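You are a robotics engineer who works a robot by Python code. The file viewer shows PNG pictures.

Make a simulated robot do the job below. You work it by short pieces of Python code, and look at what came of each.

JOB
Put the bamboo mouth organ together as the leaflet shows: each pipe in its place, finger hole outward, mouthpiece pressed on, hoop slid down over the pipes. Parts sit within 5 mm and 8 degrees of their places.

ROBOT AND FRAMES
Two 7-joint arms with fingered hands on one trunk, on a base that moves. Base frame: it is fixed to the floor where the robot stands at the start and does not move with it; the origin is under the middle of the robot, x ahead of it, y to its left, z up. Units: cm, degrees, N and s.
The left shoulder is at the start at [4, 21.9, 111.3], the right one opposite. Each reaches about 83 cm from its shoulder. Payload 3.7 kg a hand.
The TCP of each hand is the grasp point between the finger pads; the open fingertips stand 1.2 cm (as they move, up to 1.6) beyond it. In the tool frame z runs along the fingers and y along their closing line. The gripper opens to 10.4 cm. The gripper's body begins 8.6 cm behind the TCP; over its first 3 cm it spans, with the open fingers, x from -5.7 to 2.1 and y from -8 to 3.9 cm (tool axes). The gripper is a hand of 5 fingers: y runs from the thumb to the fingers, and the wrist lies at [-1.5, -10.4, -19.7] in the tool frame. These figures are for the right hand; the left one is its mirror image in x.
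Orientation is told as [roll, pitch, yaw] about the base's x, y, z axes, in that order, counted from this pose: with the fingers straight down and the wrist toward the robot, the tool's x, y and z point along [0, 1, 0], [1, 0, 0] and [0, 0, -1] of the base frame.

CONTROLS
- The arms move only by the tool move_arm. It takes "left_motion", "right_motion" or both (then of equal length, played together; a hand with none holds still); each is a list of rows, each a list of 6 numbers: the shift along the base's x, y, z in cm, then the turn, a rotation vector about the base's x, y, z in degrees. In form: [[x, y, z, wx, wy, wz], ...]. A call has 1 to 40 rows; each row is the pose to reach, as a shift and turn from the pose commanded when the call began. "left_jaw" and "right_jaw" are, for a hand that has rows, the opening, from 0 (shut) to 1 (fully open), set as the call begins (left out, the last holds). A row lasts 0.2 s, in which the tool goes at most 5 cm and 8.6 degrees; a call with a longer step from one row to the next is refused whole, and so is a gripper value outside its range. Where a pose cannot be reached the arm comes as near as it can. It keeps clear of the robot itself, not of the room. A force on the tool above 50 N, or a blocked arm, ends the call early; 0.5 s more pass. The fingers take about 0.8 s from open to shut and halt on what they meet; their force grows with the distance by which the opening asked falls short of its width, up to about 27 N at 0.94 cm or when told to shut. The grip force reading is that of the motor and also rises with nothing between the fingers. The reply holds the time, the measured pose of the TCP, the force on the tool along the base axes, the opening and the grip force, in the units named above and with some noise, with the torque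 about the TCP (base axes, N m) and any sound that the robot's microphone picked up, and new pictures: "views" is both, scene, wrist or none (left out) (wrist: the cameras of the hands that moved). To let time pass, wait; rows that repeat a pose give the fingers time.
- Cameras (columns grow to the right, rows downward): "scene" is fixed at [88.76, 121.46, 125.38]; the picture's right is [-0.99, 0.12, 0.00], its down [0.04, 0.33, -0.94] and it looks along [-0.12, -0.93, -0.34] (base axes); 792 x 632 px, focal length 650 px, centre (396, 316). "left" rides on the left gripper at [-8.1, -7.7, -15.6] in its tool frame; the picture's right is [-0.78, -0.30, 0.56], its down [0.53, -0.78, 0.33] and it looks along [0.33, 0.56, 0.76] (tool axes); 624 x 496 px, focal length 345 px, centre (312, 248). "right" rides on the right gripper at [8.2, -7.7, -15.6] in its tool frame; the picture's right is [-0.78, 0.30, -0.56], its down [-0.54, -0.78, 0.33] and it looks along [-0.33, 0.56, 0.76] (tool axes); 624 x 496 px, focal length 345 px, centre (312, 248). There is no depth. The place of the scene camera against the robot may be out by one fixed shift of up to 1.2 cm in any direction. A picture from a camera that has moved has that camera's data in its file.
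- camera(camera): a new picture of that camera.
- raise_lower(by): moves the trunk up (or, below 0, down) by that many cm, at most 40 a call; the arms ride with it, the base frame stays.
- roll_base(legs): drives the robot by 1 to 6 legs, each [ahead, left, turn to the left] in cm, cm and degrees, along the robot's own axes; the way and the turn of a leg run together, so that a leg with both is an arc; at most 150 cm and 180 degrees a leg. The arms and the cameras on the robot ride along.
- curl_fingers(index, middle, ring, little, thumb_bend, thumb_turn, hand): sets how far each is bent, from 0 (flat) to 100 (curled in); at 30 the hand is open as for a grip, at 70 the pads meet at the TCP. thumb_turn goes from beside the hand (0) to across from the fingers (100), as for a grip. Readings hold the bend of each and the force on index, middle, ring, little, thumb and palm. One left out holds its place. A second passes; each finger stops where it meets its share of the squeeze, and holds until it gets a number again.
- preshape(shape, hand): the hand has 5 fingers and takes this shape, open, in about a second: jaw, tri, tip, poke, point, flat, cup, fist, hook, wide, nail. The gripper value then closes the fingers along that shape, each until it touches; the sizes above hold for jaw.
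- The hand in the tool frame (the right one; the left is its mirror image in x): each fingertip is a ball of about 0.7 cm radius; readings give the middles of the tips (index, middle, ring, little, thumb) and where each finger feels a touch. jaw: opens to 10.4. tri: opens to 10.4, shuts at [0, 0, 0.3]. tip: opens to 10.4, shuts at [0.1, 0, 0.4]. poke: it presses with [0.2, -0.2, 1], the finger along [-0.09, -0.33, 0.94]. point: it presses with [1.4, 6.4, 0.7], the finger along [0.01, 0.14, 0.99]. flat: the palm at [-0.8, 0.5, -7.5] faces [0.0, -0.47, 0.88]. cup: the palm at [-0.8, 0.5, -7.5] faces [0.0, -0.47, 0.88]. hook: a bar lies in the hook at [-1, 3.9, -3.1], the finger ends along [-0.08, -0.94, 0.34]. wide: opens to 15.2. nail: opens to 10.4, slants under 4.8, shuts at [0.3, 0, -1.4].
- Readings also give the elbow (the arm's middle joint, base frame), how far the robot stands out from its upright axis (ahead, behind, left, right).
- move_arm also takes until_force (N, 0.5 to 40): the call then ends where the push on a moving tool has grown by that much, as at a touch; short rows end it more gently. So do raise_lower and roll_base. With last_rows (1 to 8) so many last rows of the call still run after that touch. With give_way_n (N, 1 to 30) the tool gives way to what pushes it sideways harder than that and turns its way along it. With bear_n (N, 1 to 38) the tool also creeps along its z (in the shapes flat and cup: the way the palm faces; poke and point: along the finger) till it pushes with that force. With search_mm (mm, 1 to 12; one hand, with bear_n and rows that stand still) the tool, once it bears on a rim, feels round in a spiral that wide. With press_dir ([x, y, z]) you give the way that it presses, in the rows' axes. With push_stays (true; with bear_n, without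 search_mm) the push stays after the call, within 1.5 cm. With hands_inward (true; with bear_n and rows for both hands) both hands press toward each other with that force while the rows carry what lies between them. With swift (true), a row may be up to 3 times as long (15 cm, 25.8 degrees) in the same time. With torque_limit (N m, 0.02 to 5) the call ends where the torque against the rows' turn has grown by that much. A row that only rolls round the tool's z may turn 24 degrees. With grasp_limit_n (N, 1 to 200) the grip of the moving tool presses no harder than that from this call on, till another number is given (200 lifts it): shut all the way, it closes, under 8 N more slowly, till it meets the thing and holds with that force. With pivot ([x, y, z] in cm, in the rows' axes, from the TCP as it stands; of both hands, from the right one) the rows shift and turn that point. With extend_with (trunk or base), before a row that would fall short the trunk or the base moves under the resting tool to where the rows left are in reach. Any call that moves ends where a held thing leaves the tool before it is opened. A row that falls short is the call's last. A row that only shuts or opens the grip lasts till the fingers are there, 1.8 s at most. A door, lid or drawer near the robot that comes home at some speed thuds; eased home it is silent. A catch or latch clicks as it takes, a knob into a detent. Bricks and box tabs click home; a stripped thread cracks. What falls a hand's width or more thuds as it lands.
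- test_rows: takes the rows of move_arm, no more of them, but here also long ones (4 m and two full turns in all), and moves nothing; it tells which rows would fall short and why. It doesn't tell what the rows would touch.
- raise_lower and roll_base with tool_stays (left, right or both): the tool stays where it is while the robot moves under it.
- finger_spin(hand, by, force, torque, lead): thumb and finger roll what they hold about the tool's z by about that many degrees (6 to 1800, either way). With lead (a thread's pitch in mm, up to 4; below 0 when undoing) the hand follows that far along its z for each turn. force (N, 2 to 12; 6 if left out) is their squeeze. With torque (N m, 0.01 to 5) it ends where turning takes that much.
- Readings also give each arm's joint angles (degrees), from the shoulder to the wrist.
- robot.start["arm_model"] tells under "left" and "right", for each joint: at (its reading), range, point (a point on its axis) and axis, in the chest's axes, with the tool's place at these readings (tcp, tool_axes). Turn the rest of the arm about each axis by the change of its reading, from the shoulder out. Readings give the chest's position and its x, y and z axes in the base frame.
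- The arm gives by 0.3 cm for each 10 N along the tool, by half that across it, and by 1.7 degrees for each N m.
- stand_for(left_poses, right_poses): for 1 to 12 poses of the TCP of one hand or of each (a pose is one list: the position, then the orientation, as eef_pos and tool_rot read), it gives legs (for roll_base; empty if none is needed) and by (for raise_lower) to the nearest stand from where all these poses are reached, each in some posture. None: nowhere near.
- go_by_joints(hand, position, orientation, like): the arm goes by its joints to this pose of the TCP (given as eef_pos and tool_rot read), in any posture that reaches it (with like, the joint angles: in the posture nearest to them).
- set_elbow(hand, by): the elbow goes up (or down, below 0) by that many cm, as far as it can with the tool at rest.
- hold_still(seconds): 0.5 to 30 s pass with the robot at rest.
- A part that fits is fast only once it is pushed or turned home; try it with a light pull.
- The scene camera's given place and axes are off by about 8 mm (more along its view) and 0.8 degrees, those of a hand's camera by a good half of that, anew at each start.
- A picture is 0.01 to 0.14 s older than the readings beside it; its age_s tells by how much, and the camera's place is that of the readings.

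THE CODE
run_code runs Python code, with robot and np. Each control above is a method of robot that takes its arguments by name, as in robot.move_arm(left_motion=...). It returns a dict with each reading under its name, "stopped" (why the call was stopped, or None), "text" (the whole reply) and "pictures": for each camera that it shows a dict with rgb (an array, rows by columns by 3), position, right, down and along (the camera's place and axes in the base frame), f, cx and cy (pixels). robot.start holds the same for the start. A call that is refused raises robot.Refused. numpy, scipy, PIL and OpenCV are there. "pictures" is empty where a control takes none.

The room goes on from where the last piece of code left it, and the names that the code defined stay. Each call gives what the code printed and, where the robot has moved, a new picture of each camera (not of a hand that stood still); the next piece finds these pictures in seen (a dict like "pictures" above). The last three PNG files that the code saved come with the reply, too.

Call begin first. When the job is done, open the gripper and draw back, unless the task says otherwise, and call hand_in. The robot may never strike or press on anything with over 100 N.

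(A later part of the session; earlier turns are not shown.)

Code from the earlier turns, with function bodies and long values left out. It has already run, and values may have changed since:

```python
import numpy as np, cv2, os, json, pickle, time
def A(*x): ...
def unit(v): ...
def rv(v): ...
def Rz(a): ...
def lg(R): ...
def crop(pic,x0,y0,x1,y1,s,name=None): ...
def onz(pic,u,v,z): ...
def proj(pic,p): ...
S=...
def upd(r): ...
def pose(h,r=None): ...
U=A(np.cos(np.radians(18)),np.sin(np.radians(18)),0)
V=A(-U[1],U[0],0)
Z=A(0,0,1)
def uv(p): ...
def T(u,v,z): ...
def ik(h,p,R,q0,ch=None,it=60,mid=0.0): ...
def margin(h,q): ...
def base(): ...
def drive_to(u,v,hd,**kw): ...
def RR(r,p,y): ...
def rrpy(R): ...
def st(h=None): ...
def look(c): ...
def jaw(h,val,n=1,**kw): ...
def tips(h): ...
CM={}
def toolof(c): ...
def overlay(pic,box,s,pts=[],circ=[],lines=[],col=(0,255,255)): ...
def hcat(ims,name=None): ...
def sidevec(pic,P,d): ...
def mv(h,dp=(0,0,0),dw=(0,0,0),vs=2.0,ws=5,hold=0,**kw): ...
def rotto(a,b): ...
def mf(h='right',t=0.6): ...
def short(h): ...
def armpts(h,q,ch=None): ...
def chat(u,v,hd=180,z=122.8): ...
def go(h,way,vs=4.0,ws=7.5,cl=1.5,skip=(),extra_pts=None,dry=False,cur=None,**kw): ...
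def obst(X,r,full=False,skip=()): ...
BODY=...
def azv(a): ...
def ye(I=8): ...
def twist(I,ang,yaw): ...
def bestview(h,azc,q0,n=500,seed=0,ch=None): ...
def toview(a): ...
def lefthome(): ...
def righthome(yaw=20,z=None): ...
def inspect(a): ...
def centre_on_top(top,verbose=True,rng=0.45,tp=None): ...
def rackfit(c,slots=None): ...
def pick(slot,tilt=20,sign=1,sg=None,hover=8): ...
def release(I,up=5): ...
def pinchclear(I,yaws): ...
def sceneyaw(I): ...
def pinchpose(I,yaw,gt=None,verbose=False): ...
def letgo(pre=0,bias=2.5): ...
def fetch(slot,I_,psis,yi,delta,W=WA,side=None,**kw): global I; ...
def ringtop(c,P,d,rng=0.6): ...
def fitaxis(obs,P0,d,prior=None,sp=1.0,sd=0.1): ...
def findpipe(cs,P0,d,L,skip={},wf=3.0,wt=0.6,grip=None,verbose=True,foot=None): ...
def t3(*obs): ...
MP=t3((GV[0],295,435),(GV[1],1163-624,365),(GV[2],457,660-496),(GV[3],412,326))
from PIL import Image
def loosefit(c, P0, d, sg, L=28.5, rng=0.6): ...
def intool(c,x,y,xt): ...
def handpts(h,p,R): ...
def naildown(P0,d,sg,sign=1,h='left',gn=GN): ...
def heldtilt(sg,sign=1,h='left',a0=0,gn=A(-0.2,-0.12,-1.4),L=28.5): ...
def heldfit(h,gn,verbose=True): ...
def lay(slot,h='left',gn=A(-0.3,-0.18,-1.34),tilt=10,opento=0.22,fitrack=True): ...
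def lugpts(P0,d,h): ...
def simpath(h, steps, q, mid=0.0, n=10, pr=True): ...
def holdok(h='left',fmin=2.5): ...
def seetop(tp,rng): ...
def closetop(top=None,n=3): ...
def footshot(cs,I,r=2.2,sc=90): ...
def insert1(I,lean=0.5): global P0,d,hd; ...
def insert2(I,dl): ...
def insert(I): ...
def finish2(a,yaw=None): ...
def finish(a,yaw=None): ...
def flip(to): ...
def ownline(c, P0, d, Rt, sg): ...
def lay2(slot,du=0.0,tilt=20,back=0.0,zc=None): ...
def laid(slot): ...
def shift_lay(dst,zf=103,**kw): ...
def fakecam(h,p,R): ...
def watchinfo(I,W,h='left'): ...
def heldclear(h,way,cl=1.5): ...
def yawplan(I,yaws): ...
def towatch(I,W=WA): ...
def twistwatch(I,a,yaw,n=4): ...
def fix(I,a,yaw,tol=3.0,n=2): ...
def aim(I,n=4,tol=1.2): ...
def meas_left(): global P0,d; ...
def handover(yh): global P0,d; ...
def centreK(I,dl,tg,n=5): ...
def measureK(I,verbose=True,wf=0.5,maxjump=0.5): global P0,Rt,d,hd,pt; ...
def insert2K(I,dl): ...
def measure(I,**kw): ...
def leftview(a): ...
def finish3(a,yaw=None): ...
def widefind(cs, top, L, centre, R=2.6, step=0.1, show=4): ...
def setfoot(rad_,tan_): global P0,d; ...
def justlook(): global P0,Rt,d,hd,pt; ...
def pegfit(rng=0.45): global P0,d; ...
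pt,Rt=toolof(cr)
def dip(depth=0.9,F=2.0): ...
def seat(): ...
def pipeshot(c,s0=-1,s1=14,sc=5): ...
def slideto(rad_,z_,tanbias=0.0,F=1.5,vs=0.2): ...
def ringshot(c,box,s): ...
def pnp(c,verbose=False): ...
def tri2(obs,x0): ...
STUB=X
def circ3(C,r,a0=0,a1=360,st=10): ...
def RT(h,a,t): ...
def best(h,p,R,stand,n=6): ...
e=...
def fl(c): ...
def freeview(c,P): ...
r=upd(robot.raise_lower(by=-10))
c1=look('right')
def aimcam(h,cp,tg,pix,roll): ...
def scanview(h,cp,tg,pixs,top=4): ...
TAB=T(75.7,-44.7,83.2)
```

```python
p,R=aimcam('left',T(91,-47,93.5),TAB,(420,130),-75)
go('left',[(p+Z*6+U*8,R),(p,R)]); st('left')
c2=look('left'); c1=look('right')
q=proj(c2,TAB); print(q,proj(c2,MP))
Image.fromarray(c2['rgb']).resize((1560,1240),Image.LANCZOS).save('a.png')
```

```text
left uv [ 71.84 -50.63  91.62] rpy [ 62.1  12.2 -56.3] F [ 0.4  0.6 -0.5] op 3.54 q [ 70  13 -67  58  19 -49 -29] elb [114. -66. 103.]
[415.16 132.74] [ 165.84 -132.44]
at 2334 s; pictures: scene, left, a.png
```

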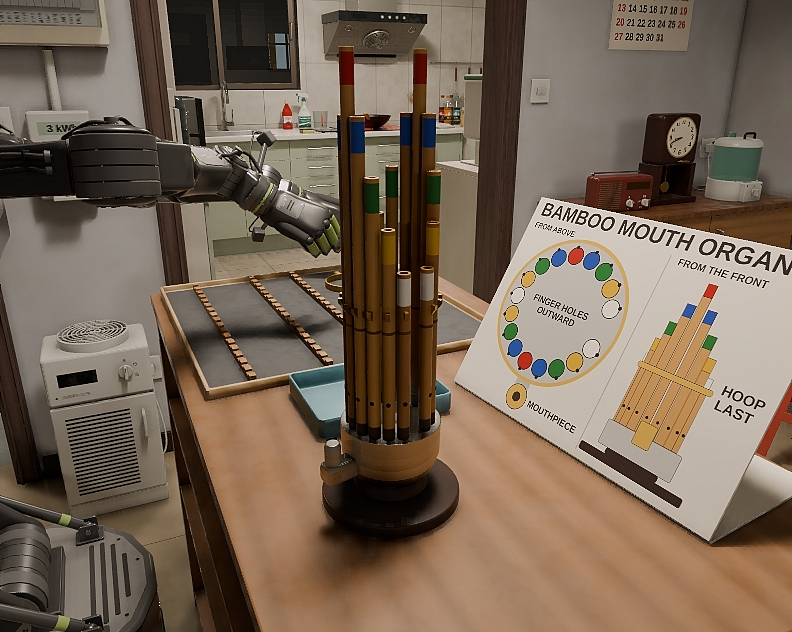

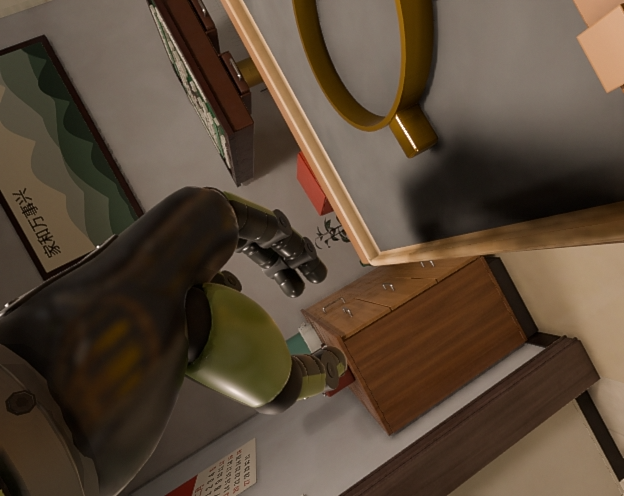

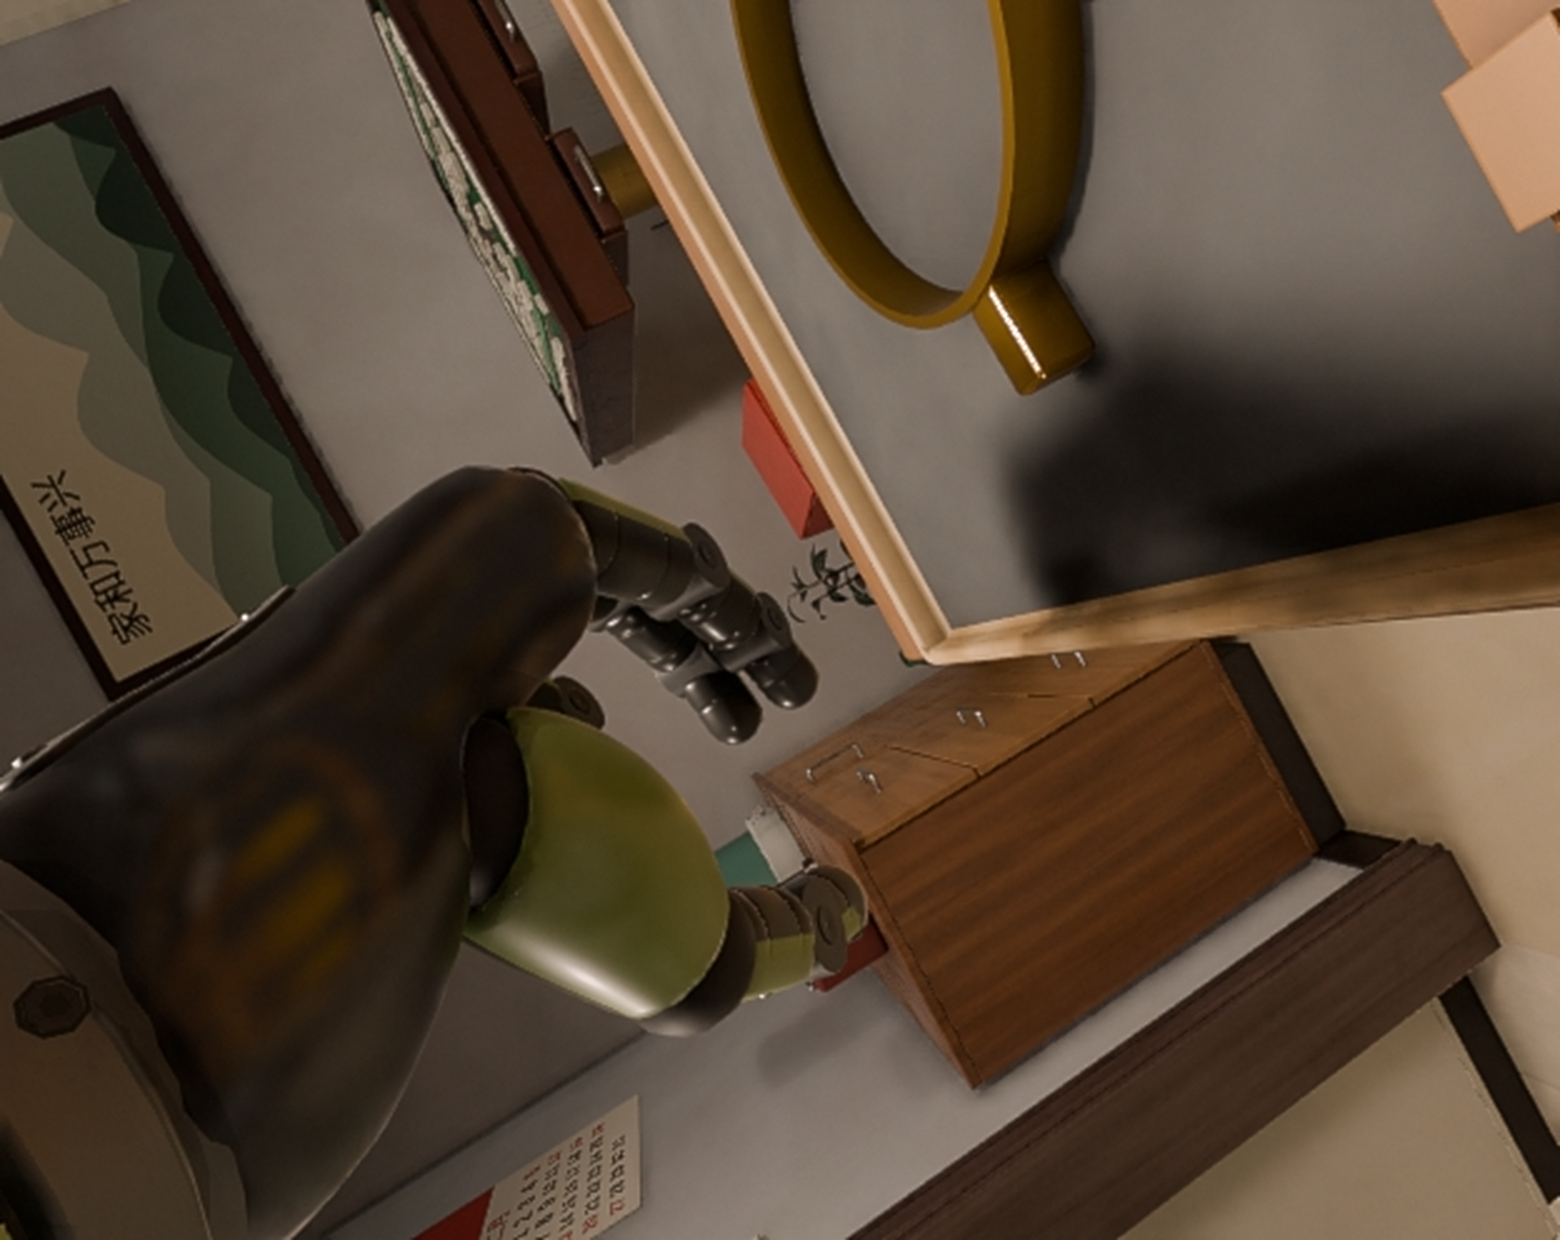

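```python
o=scanview('left',T(90,-42,93),MP-Z*2.7,[(420,110),(330,90),(450,200)],top=6)
```

```text
(32, 4.6, (420, 110), -75, array([ 72., -34.,  96.]), array([ 75.,   6., -88.]))
(32, 4.6, (420, 110), -60, array([ 74., -32.,  97.]), array([ 85.,  16., -92.]))
(32, 4.6, (420, 110), -45, array([ 75., -30.,  98.]), array([ 94.,  27., -94.]))
(32, 4.2, (420, 110), -30, array([ 78., -28.,  98.]), array([105.,  38., -94.]))
(32, 3.6, (420, 110), -15, array([ 80., -26.,  97.]), array([117.,  48., -91.]))
(32, 2.6, (420, 110), 0, array([ 82., -24.,  95.]), array([134.,  58., -83.]))
at 2334 s; pictures: none, as the robot has not moved
```

```python
p,R=aimcam('left',T(90,-44,92.5),MP-Z*2.7,(420,110),-75)
go('left',[(pose('left')[0]+Z*4,pose('left')[1]),(p,R)],vs=2.5); st('left'); mf('left',0.5)
c3=look('left'); c1=look('right')
q=proj(c3,MP-Z*2.7); q1=proj(c1,MP-Z*2.7); print(q,q1)
hcat([crop(c3,int(q[0])-70,int(q[1])-60,int(q[0])+70,int(q[1])+60,7),crop(c1,int(q1[0])-45,int(q1[1])-45,int(q1[0])+45,int(q1[1])+45,8)],'a.png')
```

```text
left uv [ 72.72 -35.02  96.44] rpy [ 76.8   3.9 -91.8] F [-0.5 -0.9 -0.2] op 3.54 q [ 76  13 -81  59  43 -12 -53] elb [114. -65. 105.]
[425.24 110.49] [180.67 335.29]
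at 2338 s; pictures: scene, left, a.png
```

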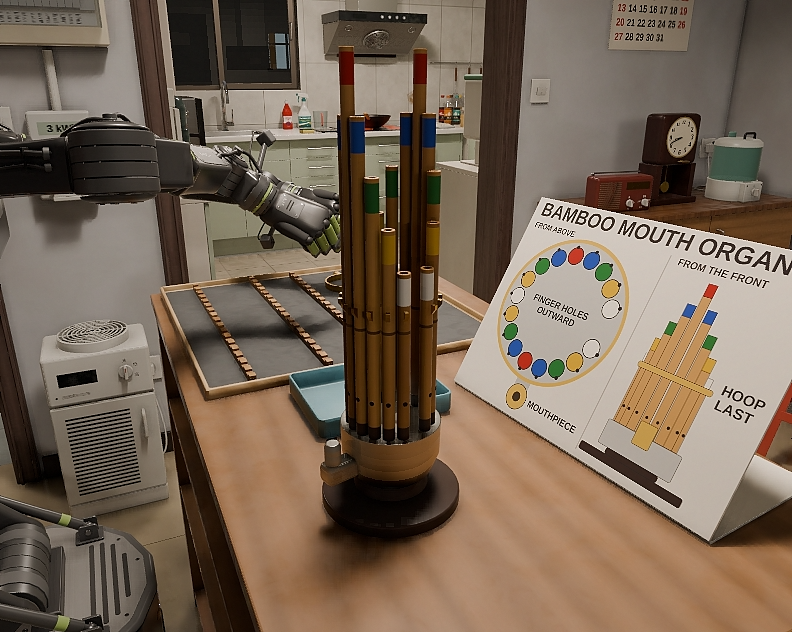

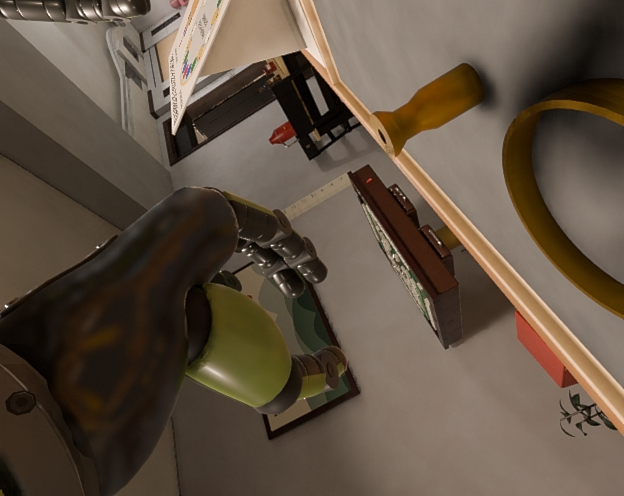

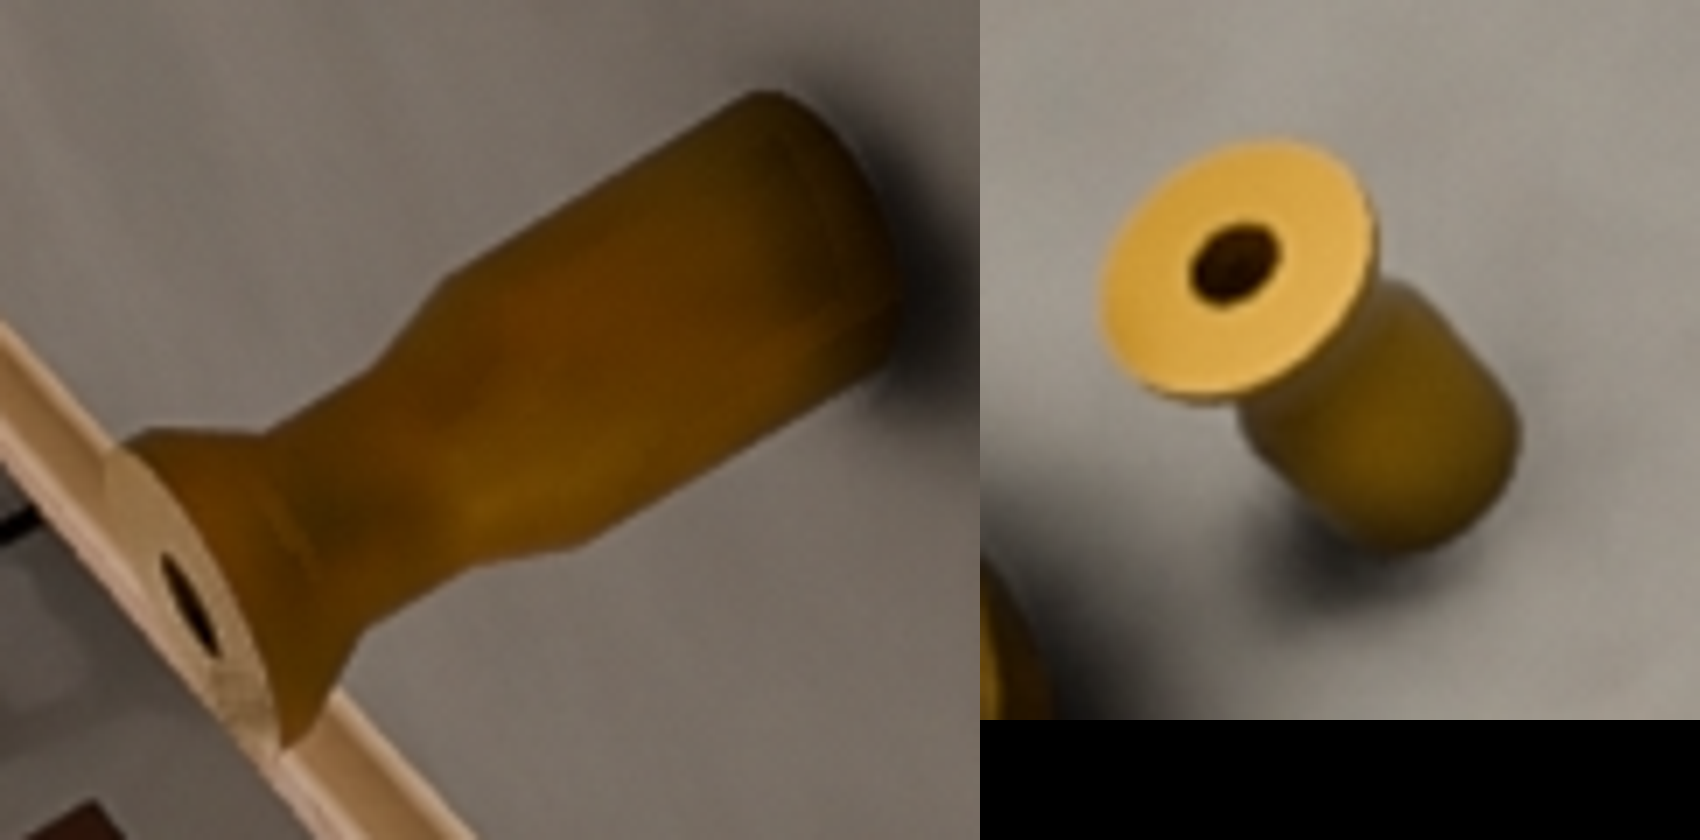

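```python
x0,y0=int(q[0])-70,int(q[1])-60; x1,y1=int(q1[0])-45,int(q1[1])-45
X,res=tri2([(c3,(x0+190/7,y0+605/7)),(c1,(x1+(1235-980)/8,y1+264/8))],MP); print(uv(X),res); MPT=X
def ray(c,q): return unit(c['along']+c['right']*(q[0]-c['cx'])/c['f']+c['down']*(q[1]-c['cy'])/c['f'])
def prof(c,q,X):
    v=ray(c,q); o=c['position']; t=((X-o)[:2]@v[:2])/(v[:2]@v[:2]); P=o+t*v; return round(float(np.linalg.norm((P-X)[:2])),2),round(float(P[2]-82.55),2)
for qq in ((755,93),(445,278),(372,368),(268,437),(150,430),(115,445),(880,375),(585,545),(475,568),(363,632),(305,730),(283,750)): print(qq,prof(c3,(x0+qq[0]/7,y0+qq[1]/7),X))
```

```text
[ 75.86 -28.81  88.09] [-0.02  0.33  0.41  0.27]
(755, 93) (1.14, -0.03)
(445, 278) (1.17, 2.65)
(372, 368) (0.87, 3.44)
(268, 437) (0.83, 4.4)
(150, 430) (1.36, 5.19)
(115, 445) (1.4, 5.49)
(880, 375) (1.23, 0.02)
(585, 545) (1.2, 2.6)
(475, 568) (0.9, 3.43)
(363, 632) (0.88, 4.43)
(305, 730) (1.33, 5.21)
(283, 750) (1.37, 5.44)
at 2338 s; pictures: none, as the robot has not moved
```

```python
go('left',[(pose('left')[0]+Z*7-V*12+U*8,pose('left')[1]),(T(100,-58,106),RR(20,0,-60))])
jaw('right',0.42,n=2,grasp_limit_n=10)
GM=A(0.03,-0.03,0.33); NECK=MPT-Z*(5.52-3.9); Rg=RT('right',40,47)
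go('right',[(NECK-Rg@GM-Rg[:,2]*6,Rg)],vs=2,ws=3,cl=0.3); st('right'); mf('right',0.5)
def mplines(c,top,d=Z):
    n=sidevec(c,top,d); P=[(1.18,0),(1.18,2.6),(0.87,3.42),(0.87,4.4),(1.35,5.2),(1.37,5.5)]
    e1=n; e2=np.cross(d,n); cir=lambda r,h:[top+d*(h-5.5)+r*(np.cos(a)*e1+np.sin(a)*e2) for a in np.linspace(0,6.2832,37)]
    return [cir(1.37,5.5),cir(0.45,5.5),cir(1.18,0)]+[[top+d*(h-5.5)+s*r*n for r,h in P] for s in (1,-1)]
def mpshot(c,top,d=Z,r=5.0,sz=640,extra=[]):
    q=proj(c,top-d*2.7); px=r*c['f']/((top-d*2.7-c['position'])@c['along'])
    return overlay(c,(q[0]-px,q[1]-px,q[0]+px,q[1]+px),max(1,int(round(sz/2/px))),pts=[top],lines=mplines(c,top,d)+extra)
c1=look('right'); hcat([mpshot(c1,MPT)],'a.png')
```

```text
right uv [ 79.35 -25.84  90.88] rpy [ 47.1   0.  -49.9] F [-0.4  0.1  1.1] op 4.11 q [  87   31 -103   86   28  -58  149] elb [116.  -2. 111.]
at 2345 s; pictures: scene, right, left, a.png
```

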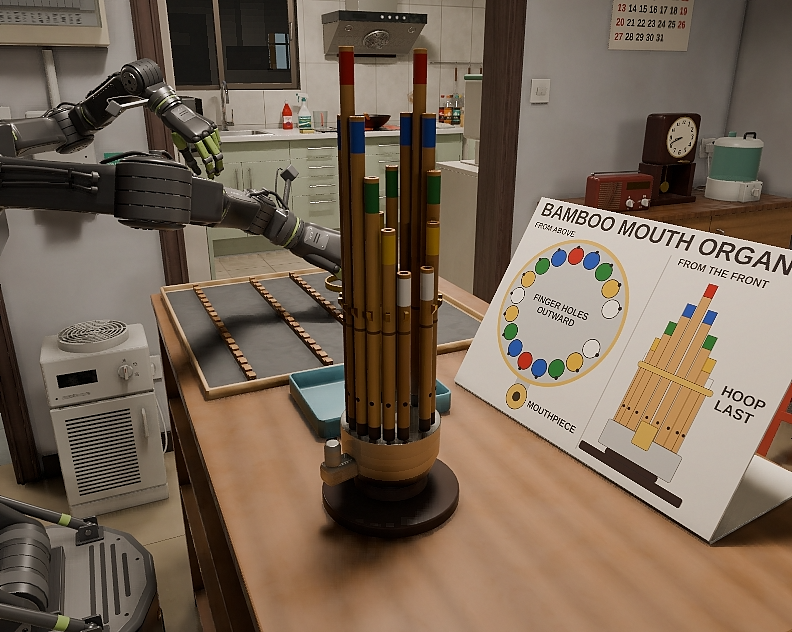

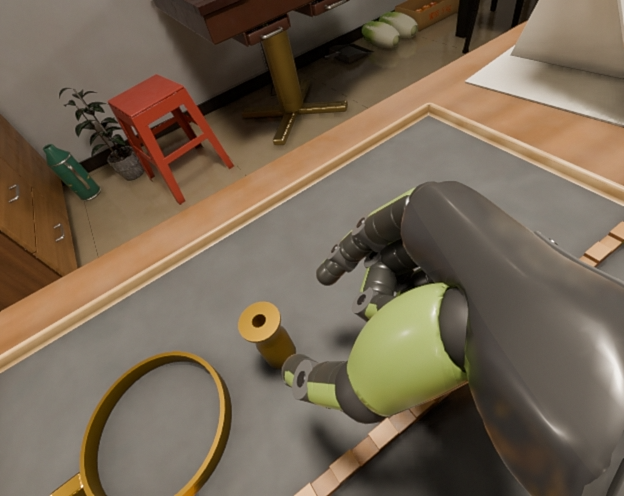

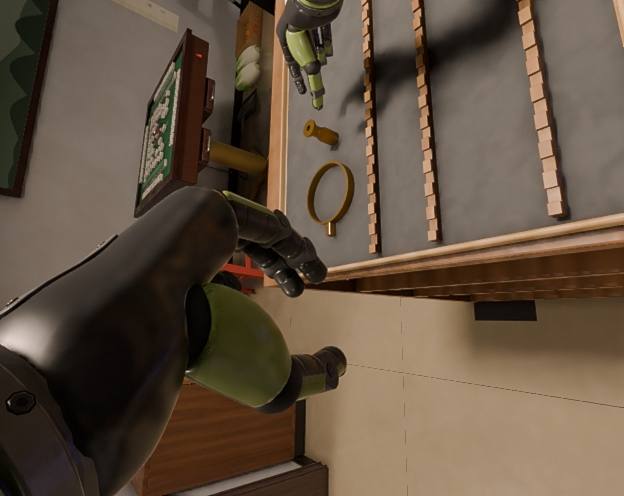

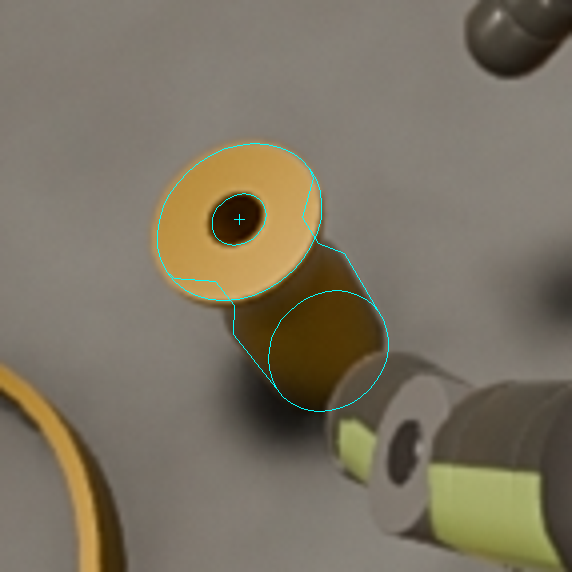

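```python
def tophole(c,top):
    q=proj(c,top); px=0.85*c['f']/((top-c['position'])@c['along']); im=c['rgb'][...,0].astype(float)
    for it in range(3):
        yy,xx=np.mgrid[:im.shape[0],:im.shape[1]]; m=((xx+0.5-q[0])**2+(yy+0.5-q[1])**2<px**2)
        hi,lo=np.percentile(im[m],80),np.percentile(im[m],3); w=np.clip((0.75*hi+0.25*lo-im)/(0.5*(hi-lo)),0,1)*m
        q=A((w*(xx+0.5)).sum(),(w*(yy+0.5)).sum())/w.sum()
    return q
for rest in (2.0,0.0):
    c1=look('right'); pt,Rt=toolof(c1); qq=tophole(c1,MPT); X=onz(c1,qq[0],qq[1],88.07); e=Rt.T@(X-Z*1.62-pt)-GM; print(uv(X),e)
    r=mv('right',Rt@(e-A(0,0,rest)),vs=0.5,until_force=2,hold=2); assert not r['stopped']
mf('right',0.4); c1=look('right'); pt,Rt=toolof(c1); qq=tophole(c1,MPT); X=onz(c1,qq[0],qq[1],88.07); e=Rt.T@(X-Z*1.62-pt)-GM; print(uv(X),e,tips('right'))
c2=look('left'); hcat([mpshot(c1,X),mpshot(c2,X)],'a.png')
```

```text
Traceback (most recent call last):
  File "code260", line 9, in <module>
    c1=look('right'); pt,Rt=toolof(c1); qq=tophole(c1,MPT); X=onz(c1,qq[0],qq[1],88.07); e=Rt.T@(X-Z*1.62-pt)-GM; print(uv(X),e)
                                                              ~~~^^^^^^^^^^^^^^^^^^^^^^
TypeError: ray() takes 2 positional arguments but 3 were given
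at 2345 s; pictures: none, as the robot has not moved
```

```python
import dis
print([ (i.opname,i.argval) for i in dis.get_instructions(onz) if i.opname not in ('RESUME','PUSH_NULL','CACHE')])
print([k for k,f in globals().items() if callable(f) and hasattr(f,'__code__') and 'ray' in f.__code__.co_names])
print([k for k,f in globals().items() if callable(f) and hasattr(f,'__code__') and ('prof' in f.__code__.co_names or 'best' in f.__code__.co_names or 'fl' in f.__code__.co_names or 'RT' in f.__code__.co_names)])
```

```text
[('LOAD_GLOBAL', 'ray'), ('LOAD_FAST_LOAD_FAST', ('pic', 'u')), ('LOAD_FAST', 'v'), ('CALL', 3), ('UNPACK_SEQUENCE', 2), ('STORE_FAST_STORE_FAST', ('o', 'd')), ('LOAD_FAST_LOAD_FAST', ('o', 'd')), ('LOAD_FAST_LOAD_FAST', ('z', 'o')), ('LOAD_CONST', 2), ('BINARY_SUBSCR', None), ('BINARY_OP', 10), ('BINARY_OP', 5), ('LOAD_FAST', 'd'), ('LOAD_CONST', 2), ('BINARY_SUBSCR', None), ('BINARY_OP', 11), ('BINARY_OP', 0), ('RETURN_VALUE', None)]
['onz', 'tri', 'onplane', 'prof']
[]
at 2345 s; pictures: none, as the robot has not moved
```

```python
_raydir=ray
def ray(pic,u,v): return pic['position'],_raydir(pic,(u,v))
def prof(c,q,X):
    o,v=ray(c,*q); t=((X-o)[:2]@v[:2])/(v[:2]@v[:2]); P=o+t*v; return round(float(np.linalg.norm((P-X)[:2])),2),round(float(P[2]-82.55),2)
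c1=look('right'); qq=proj(c1,MPT); print('check',onz(c1,qq[0],qq[1],MPT[2])-MPT)
for rest in (2.0,0.0):
    c1=look('right'); pt,Rt=toolof(c1); qq=tophole(c1,MPT); X=onz(c1,qq[0],qq[1],88.07); e=Rt.T@(X-Z*1.62-pt)-GM; print(uv(X),e)
    assert np.linalg.norm(X-MPT)<0.4
    r=mv('right',Rt@(e-A(0,0,rest)),vs=0.5,until_force=2,hold=2); assert not r['stopped']
mf('right',0.5); c1=look('right'); pt,Rt=toolof(c1); qq=tophole(c1,MPT); X=onz(c1,qq[0],qq[1],88.07); e=Rt.T@(X-Z*1.62-pt)-GM; print(uv(X),e,short('right'))
c2=look('left'); hcat([mpshot(c1,X),mpshot(c2,X)],'a.png')
```

```text
check [0. 0. 0.]
[ 75.8  -28.85  88.07] [0.01 0.09 6.02]
[ 75.84 -28.84  88.07] [-0.05 -0.11  1.92]
[ 75.9  -28.95  88.07] [ 0.05  0.   -0.03] op 4.11 gf 0.1 ff [0.0, 0.1] [[-0.09, 2.89, 0.47], [0.01, -2.89, 0.34]]
at 2349 s; pictures: scene, right, a.png
```

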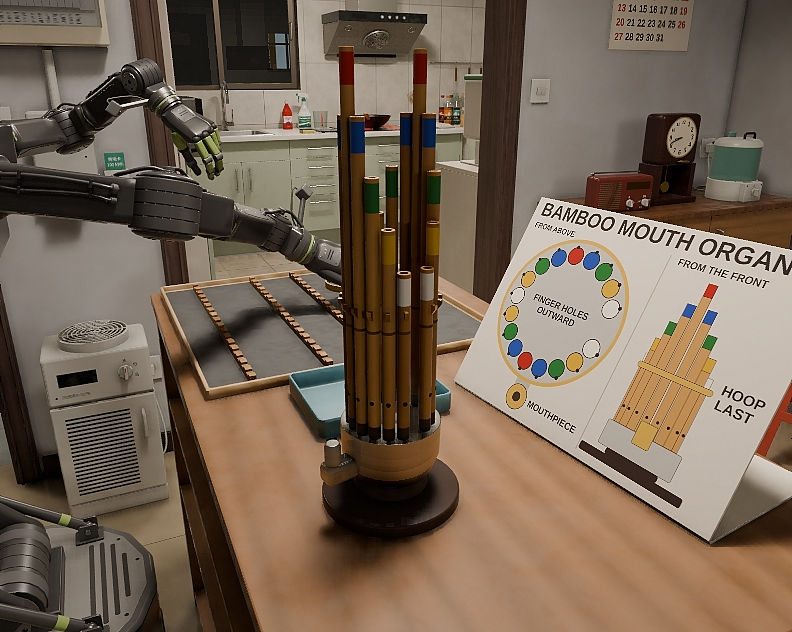

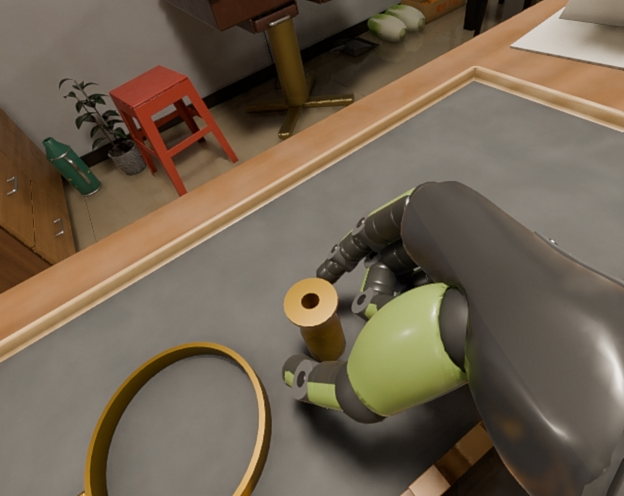

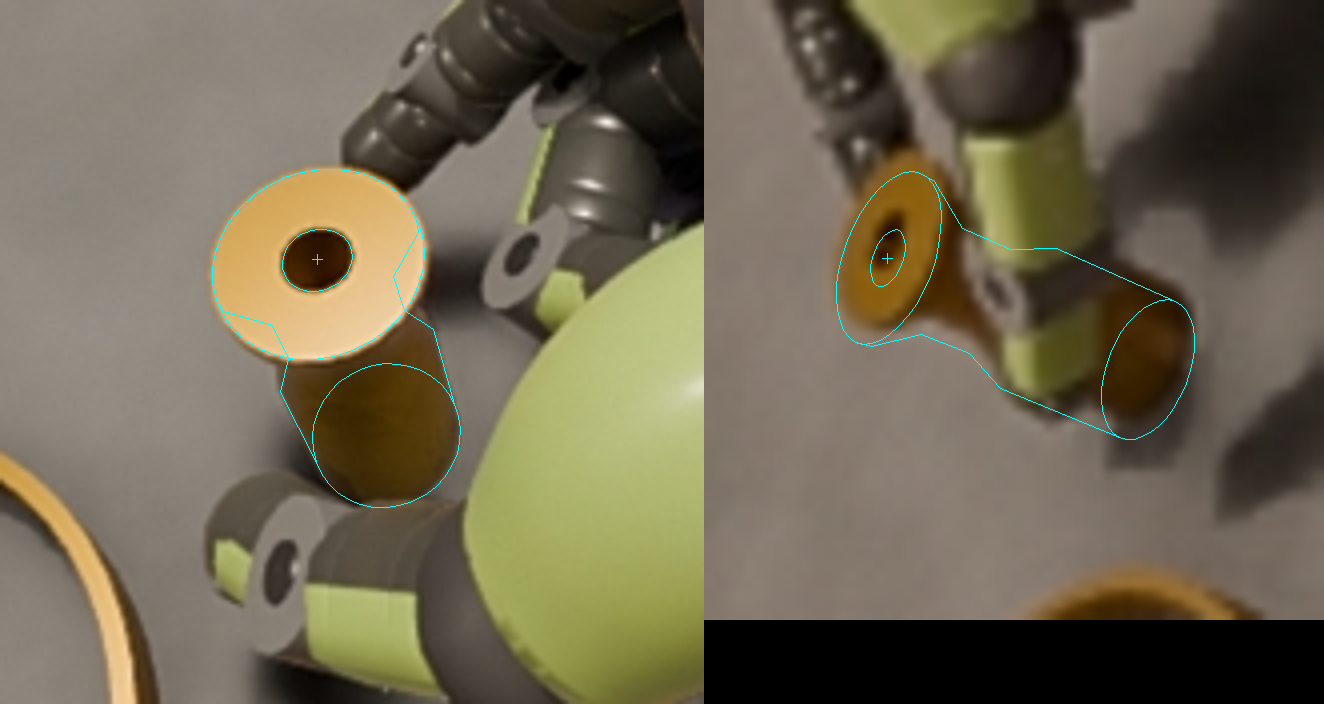

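```python
jaw('right',0.24,n=2); print(short('right'))
jaw('right',0,n=3,grasp_limit_n=6); print(short('right')); mf('right',0.5)
c1=look('right'); pt,Rt=toolof(c1); qq=tophole(c1,MPT); X=onz(c1,qq[0],qq[1],88.07); e=Rt.T@(X-Z*1.62-pt)-GM; print(uv(X),e,short('right'))
c2=look('left'); hcat([mpshot(c1,X),mpshot(c2,X)],'a.png')
```

```text
op 2.47 gf 0.2 ff [0.0, 0.0] [[-0.06, 1.99, 0.48], [0.05, -2.11, 0.37]]
op 1.41 gf 6.0 ff [5.7, 6.0] [[-0.02, 1.37, 0.48], [-0.06, -1.6, 0.32]]
[ 76.01 -29.08  88.07] [ 0.04 -0.16 -0.03] op 1.41 gf 6.3 ff [5.6, 6.0] [[-0.02, 1.37, 0.48], [-0.06, -1.6, 0.32]]
at 2353 s; pictures: scene, right, a.png
```

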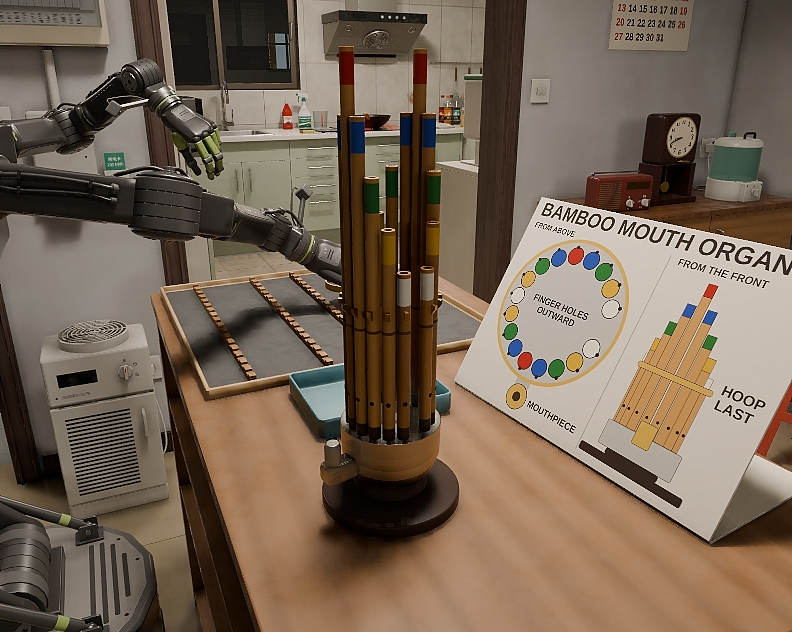

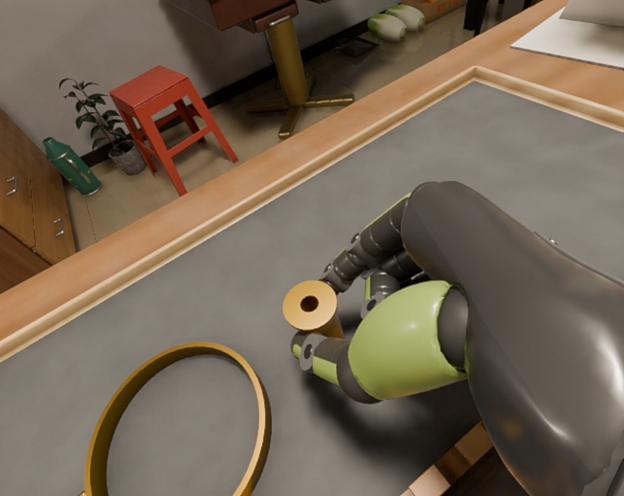

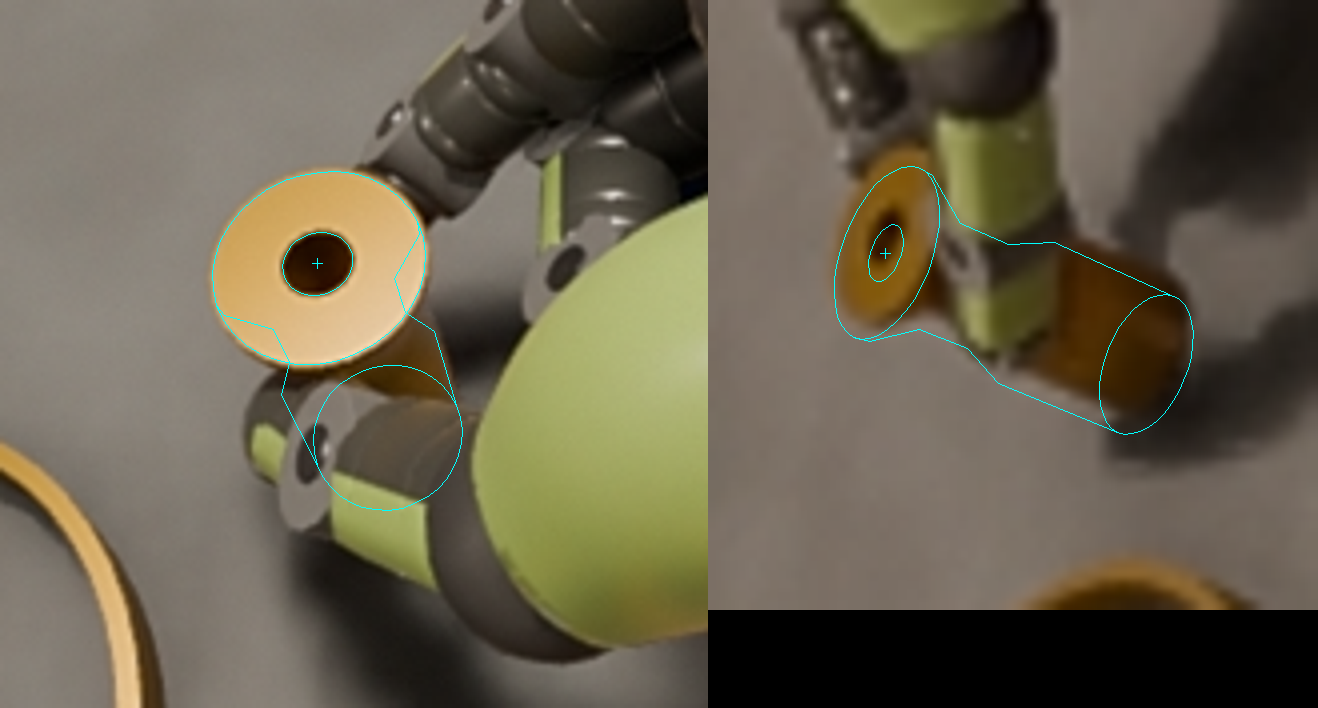

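```python
TOPT=Rt.T@(X-pt); DT=Rt.T@Z; f0=mf('right',0.6)
mv('right',Z*1.2,vs=0.3,hold=2); print(short('right'),mf('right',0.8)-f0)
c1=look('right'); pt,Rt=toolof(c1); print(tophole(c1,pt+Rt@TOPT)-proj(c1,pt+Rt@TOPT))
mv('right',Z*6,vs=1,hold=2); print(short('right'))
c1=look('right'); pt,Rt=toolof(c1); print(tophole(c1,pt+Rt@TOPT)-proj(c1,pt+Rt@TOPT))
c2=look('left'); hcat([mpshot(c1,pt+Rt@TOPT,Rt@DT),mpshot(c2,pt+Rt@TOPT,Rt@DT)],'a.png')
```

```text
op 1.41 gf 5.8 ff [5.6, 5.8] [[-0.02, 1.37, 0.48], [-0.06, -1.6, 0.32]] [-0.28  0.4  -0.69]
[0.2  0.54]
op 1.41 gf 6.1 ff [5.7, 5.8] [[-0.02, 1.37, 0.48], [-0.06, -1.6, 0.32]]
[0.21 0.55]
at 2357 s; pictures: scene, right, a.png
```

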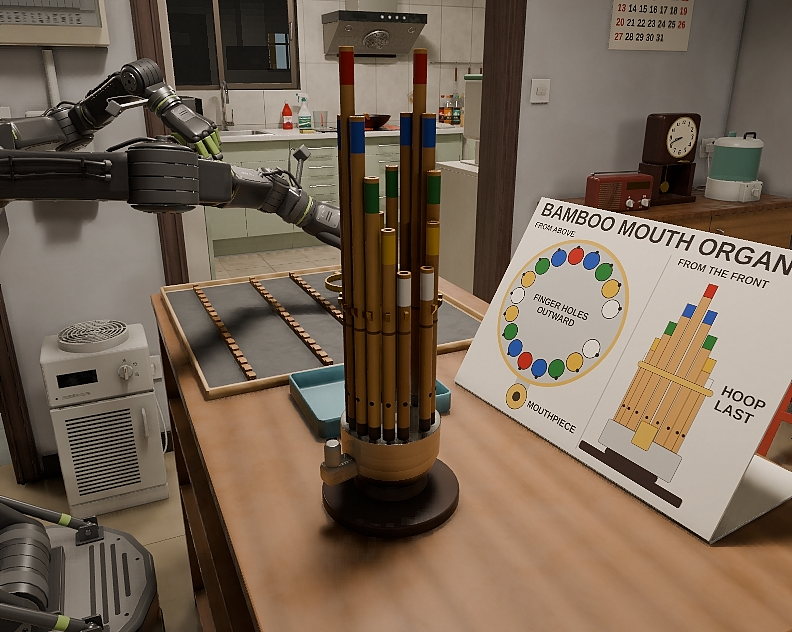

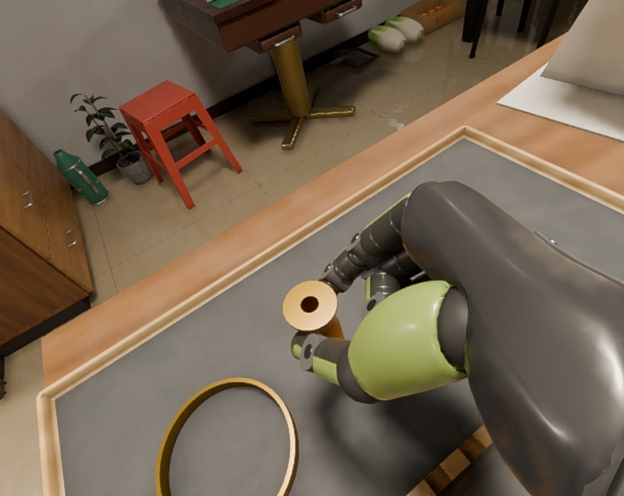

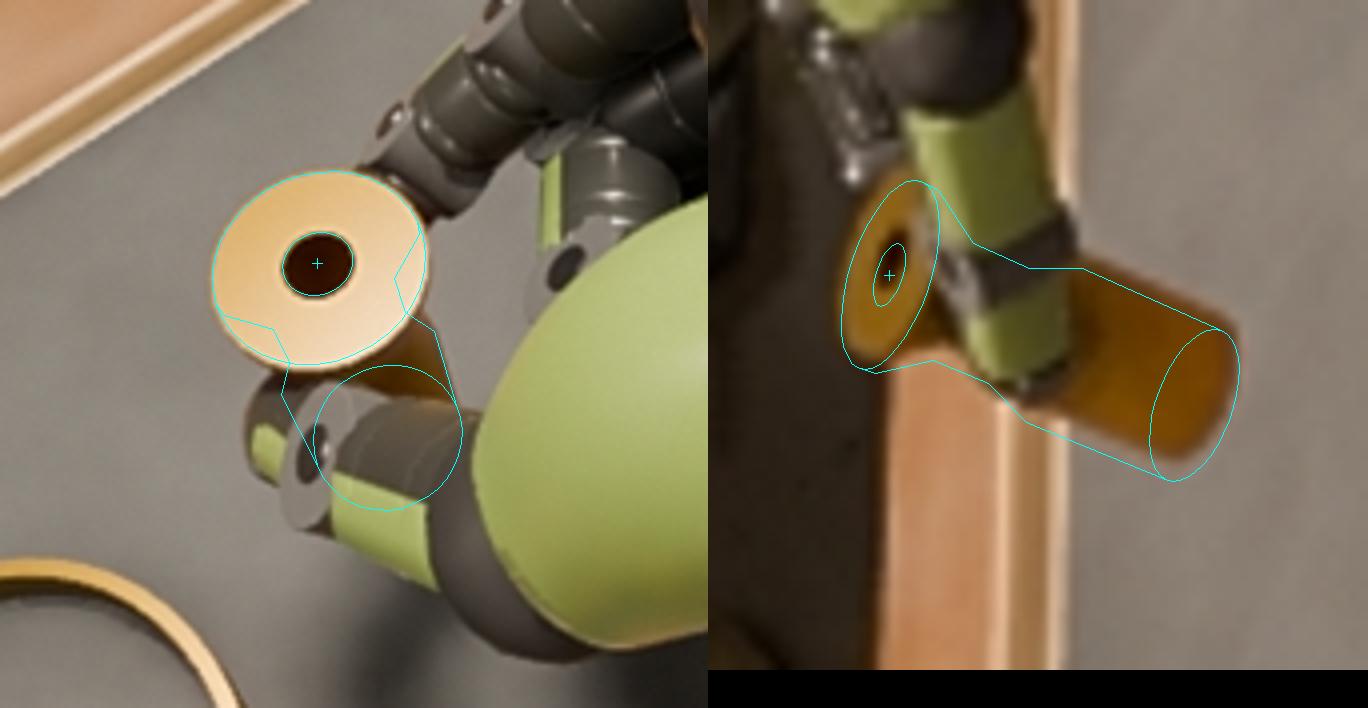

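```python
q=A(S['last']['right_joint angles']); p0,Ra=pose('right'); s0=(147.8,-38.2,180,112.5); s1=(155,-38.2,180,112.5); s2=(155,-38.2,162,112.5); s3=(155,-10,162,112.5)
pA=T(98,-16,96); RA=RT('right',35,47)
def ride(p,R,sa,sb):
    Rr=Rz(sb[2]-sa[2]); return T(sb[0],sb[1],0)+Rr@(p-T(sa[0],sa[1],0)),Rr@R
pB,RB=ride(pA,RA,s0,s1); pC,RC=ride(pB,RB,s1,s2); pD,RD=ride(pC,RC,s2,s3)
pE=STUB+Z*5.5; RE=RT('right',15,47)
qq=simpath('right',[(s0,p0,Ra),(s0,pA,RA),(s1,pB,RB),(s2,pC,RC),(s3,pD,RD),(s3,pE+azv(193)*6,RE),(s3,pE,RE),(s3,pE-Z*3.8,RE)],q)
print(armpts('right',qq,chat(*s3))[0][[0,6]]@np.c_[U,V,Z])
pl,Rl=pose('left'); print([uv(x[0]).round() for x in (ride(pl,Rl,s0,s2),ride(pl,Rl,s0,s3))])
```

```text
[148. -38. 180. 112.] [ 98. -16.  96.] [ 47.   0. -55.] [  95.   62. -105.  134.   26.  -79.  155.] e 0.00 an 0.0 worst 10
[155. -38. 180. 112.] [105. -16.  96.] [ 47.   0. -55.] [  95.   62. -105.  134.   26.  -79.  155.] e 0.00 an 0.0 worst 10
[155. -38. 162. 112.] [114.  -2.  96.] [ 47.  -0. -73.] [  95.   62. -105.  134.   26.  -79.  155.] e 0.00 an 0.0 worst 9
[155. -10. 162. 112.] [114.  27.  96.] [ 47.  -0. -73.] [  95.   62. -105.  134.   26.  -79.  155.] e 0.00 an 0.0 worst 10
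[155. -10. 162. 112.] [111.  36.  97.] [ 47.   0. -75.] [  97.   67. -105.  118.   31.  -63.  144.] e 0.00 an 0.0 worst 11
[155. -10. 162. 112.] [105.  34.  97.] [ 47.   0. -75.] [  96.   56. -104.  107.   33.  -63.  144.] e 0.00 an 0.0 worst 27
[155. -10. 162. 112.] [105.  34.  93.] [ 47.   0. -75.] [  91.   56. -105.  106.   27.  -61.  149.] e 0.00 an 0.0 worst 23
[[147.25  42.1  112.4 ]
 [122.37  28.32 105.22]]
[array([104., -43., 106.]), array([104., -14., 106.])]
at 2357 s; pictures: none, as the robot has not moved
```

```python
pA=T(94,-24,96); go('right',[(pA,RA)],vs=2,ws=3)
pB,RB=ride(pA,RA,s0,s1); pC,RC=ride(pB,RB,s1,s2); pD,RD=ride(pC,RC,s2,s3); print(uv(pD))
drive_to(155,-38.2,162); print(short('right'))
drive_to(155,-10,162); st(); print(short('right'))
c1=look('right'); pt,Rt=toolof(c1); print(tophole(c1,pt+Rt@TOPT)-proj(c1,pt+Rt@TOPT))
```

```text
[108.22  20.13  96.  ]
base uv [155.59 -38.07] head-18 161.7 chest [155.   -38.1  113.18] 161.76 out [56.1, 36.2, 55.8, 49.3] trunk [-37.0, 10.2]
op 1.40 gf 5.6 ff [5.6, 5.7] [[-0.02, 1.37, 0.48], [-0.06, -1.6, 0.32]]
base uv [154.7  -10.33] head-18 161.7 chest [154.54 -10.28 113.19] 161.59 out [56.1, 36.2, 55.7, 49.3] trunk [-37.0, 10.2]
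left uv [103.01 -14.37 105.85] rpy [ 20.1  -0.1 -78.6] F [0.1 0.5 0.1] op 3.54 q [ 88  59 -64 116  85 -74 -10] elb [119. -49. 114.]
right uv [107.97  20.07  96.17] rpy [ 47.1   0.1 -73.4] F [ 0.1 -0.7 -0.4] op 1.34 q [  90   44 -100  124   27  -86  158] elb [142.  39. 113.]
op 1.34 gf 5.9 ff [5.2, 5.3] [[-0.02, 1.37, 0.48], [-0.03, -1.54, 0.27]]
[ 0.66 -1.78]
at 2364 s; pictures: scene, right, left
```

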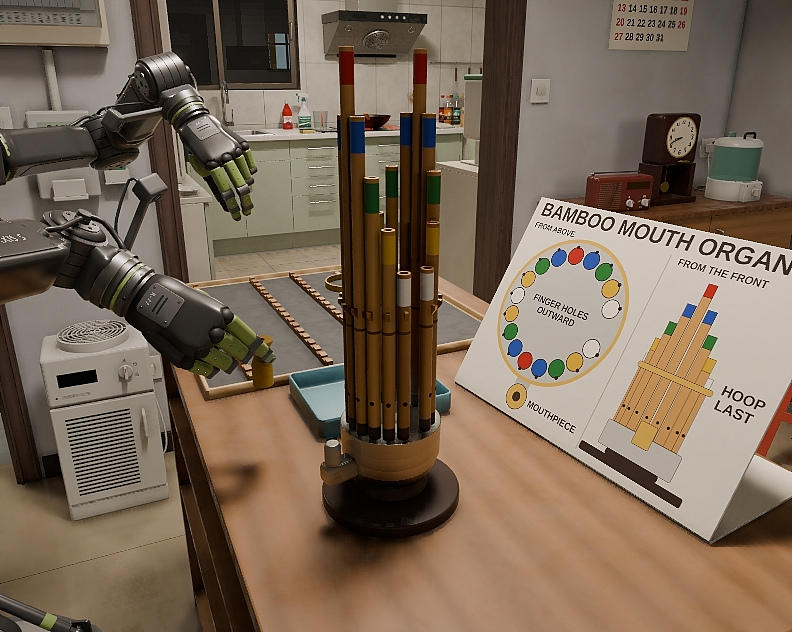

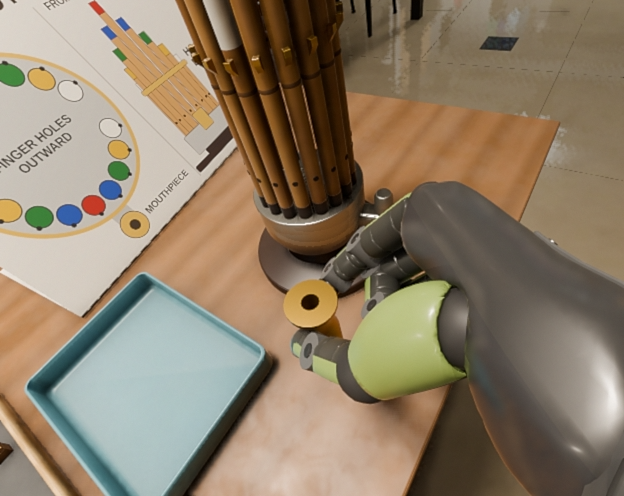

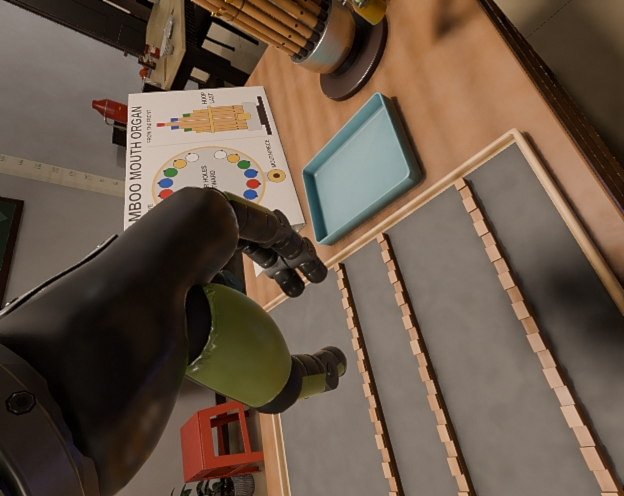

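```python
go('right',[(T(110,30,97),RE),(STUB+Z*5.2+azv(193)*2.5-RE@GM,RE)],vs=2,ws=3,cl=1.0); st('right')
for cp in (T(118,14,96),T(116,10,97),T(120,12,98)):
    print(uv(cp)); o=scanview('left',cp,STUB,[(420,110),(330,80),(470,180)],top=4)
```

```text
right uv [107.54  35.24  96.44] rpy [ 46.8   0.2 -74.8] F [-0.1 -0.5 -0.9] op 1.34 q [  90   63 -100  113   29  -62  143] elb [151.  43. 113.]
[118.  14.  96.]
(31, 3.7, (420, 110), -135, array([100.,  21.,  92.]), array([ 30., -33., -72.]))
(30, 3.1, (420, 110), -120, array([100.,  21.,  95.]), array([ 46., -28., -83.]))
(30, 3.1, (470, 180), -135, array([100.,  22.,  94.]), array([ 24., -47., -71.]))
(30, 2.5, (470, 180), -120, array([101.,  23.,  97.]), array([ 43., -41., -87.]))
[116.  10.  97.]
(37, 2.9, (420, 110), -150, array([100.,  19.,  91.]), array([ 16., -34., -70.]))
(36, 5.0, (420, 110), -135, array([99., 19., 93.]), array([ 33., -31., -82.]))
(36, 4.3, (420, 110), -120, array([99., 20., 96.]), array([ 48., -25., -93.]))
(35, 4.3, (470, 180), -135, array([100.,  21.,  95.]), array([ 29., -44., -84.]))
[120.  12.  98.]
(36, 3.0, (420, 110), -150, array([103.,  18.,  91.]), array([ 13., -32., -58.]))
(35, 6.0, (420, 110), -135, array([102.,  18.,  93.]), array([ 29., -30., -71.]))
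(35, 6.0, (470, 180), -135, array([102.,  20.,  95.]), array([ 23., -44., -69.]))
(34, 5.9, (420, 110), -120, array([102.,  19.,  96.]), array([ 45., -25., -81.]))
at 2366 s; pictures: scene, right
```

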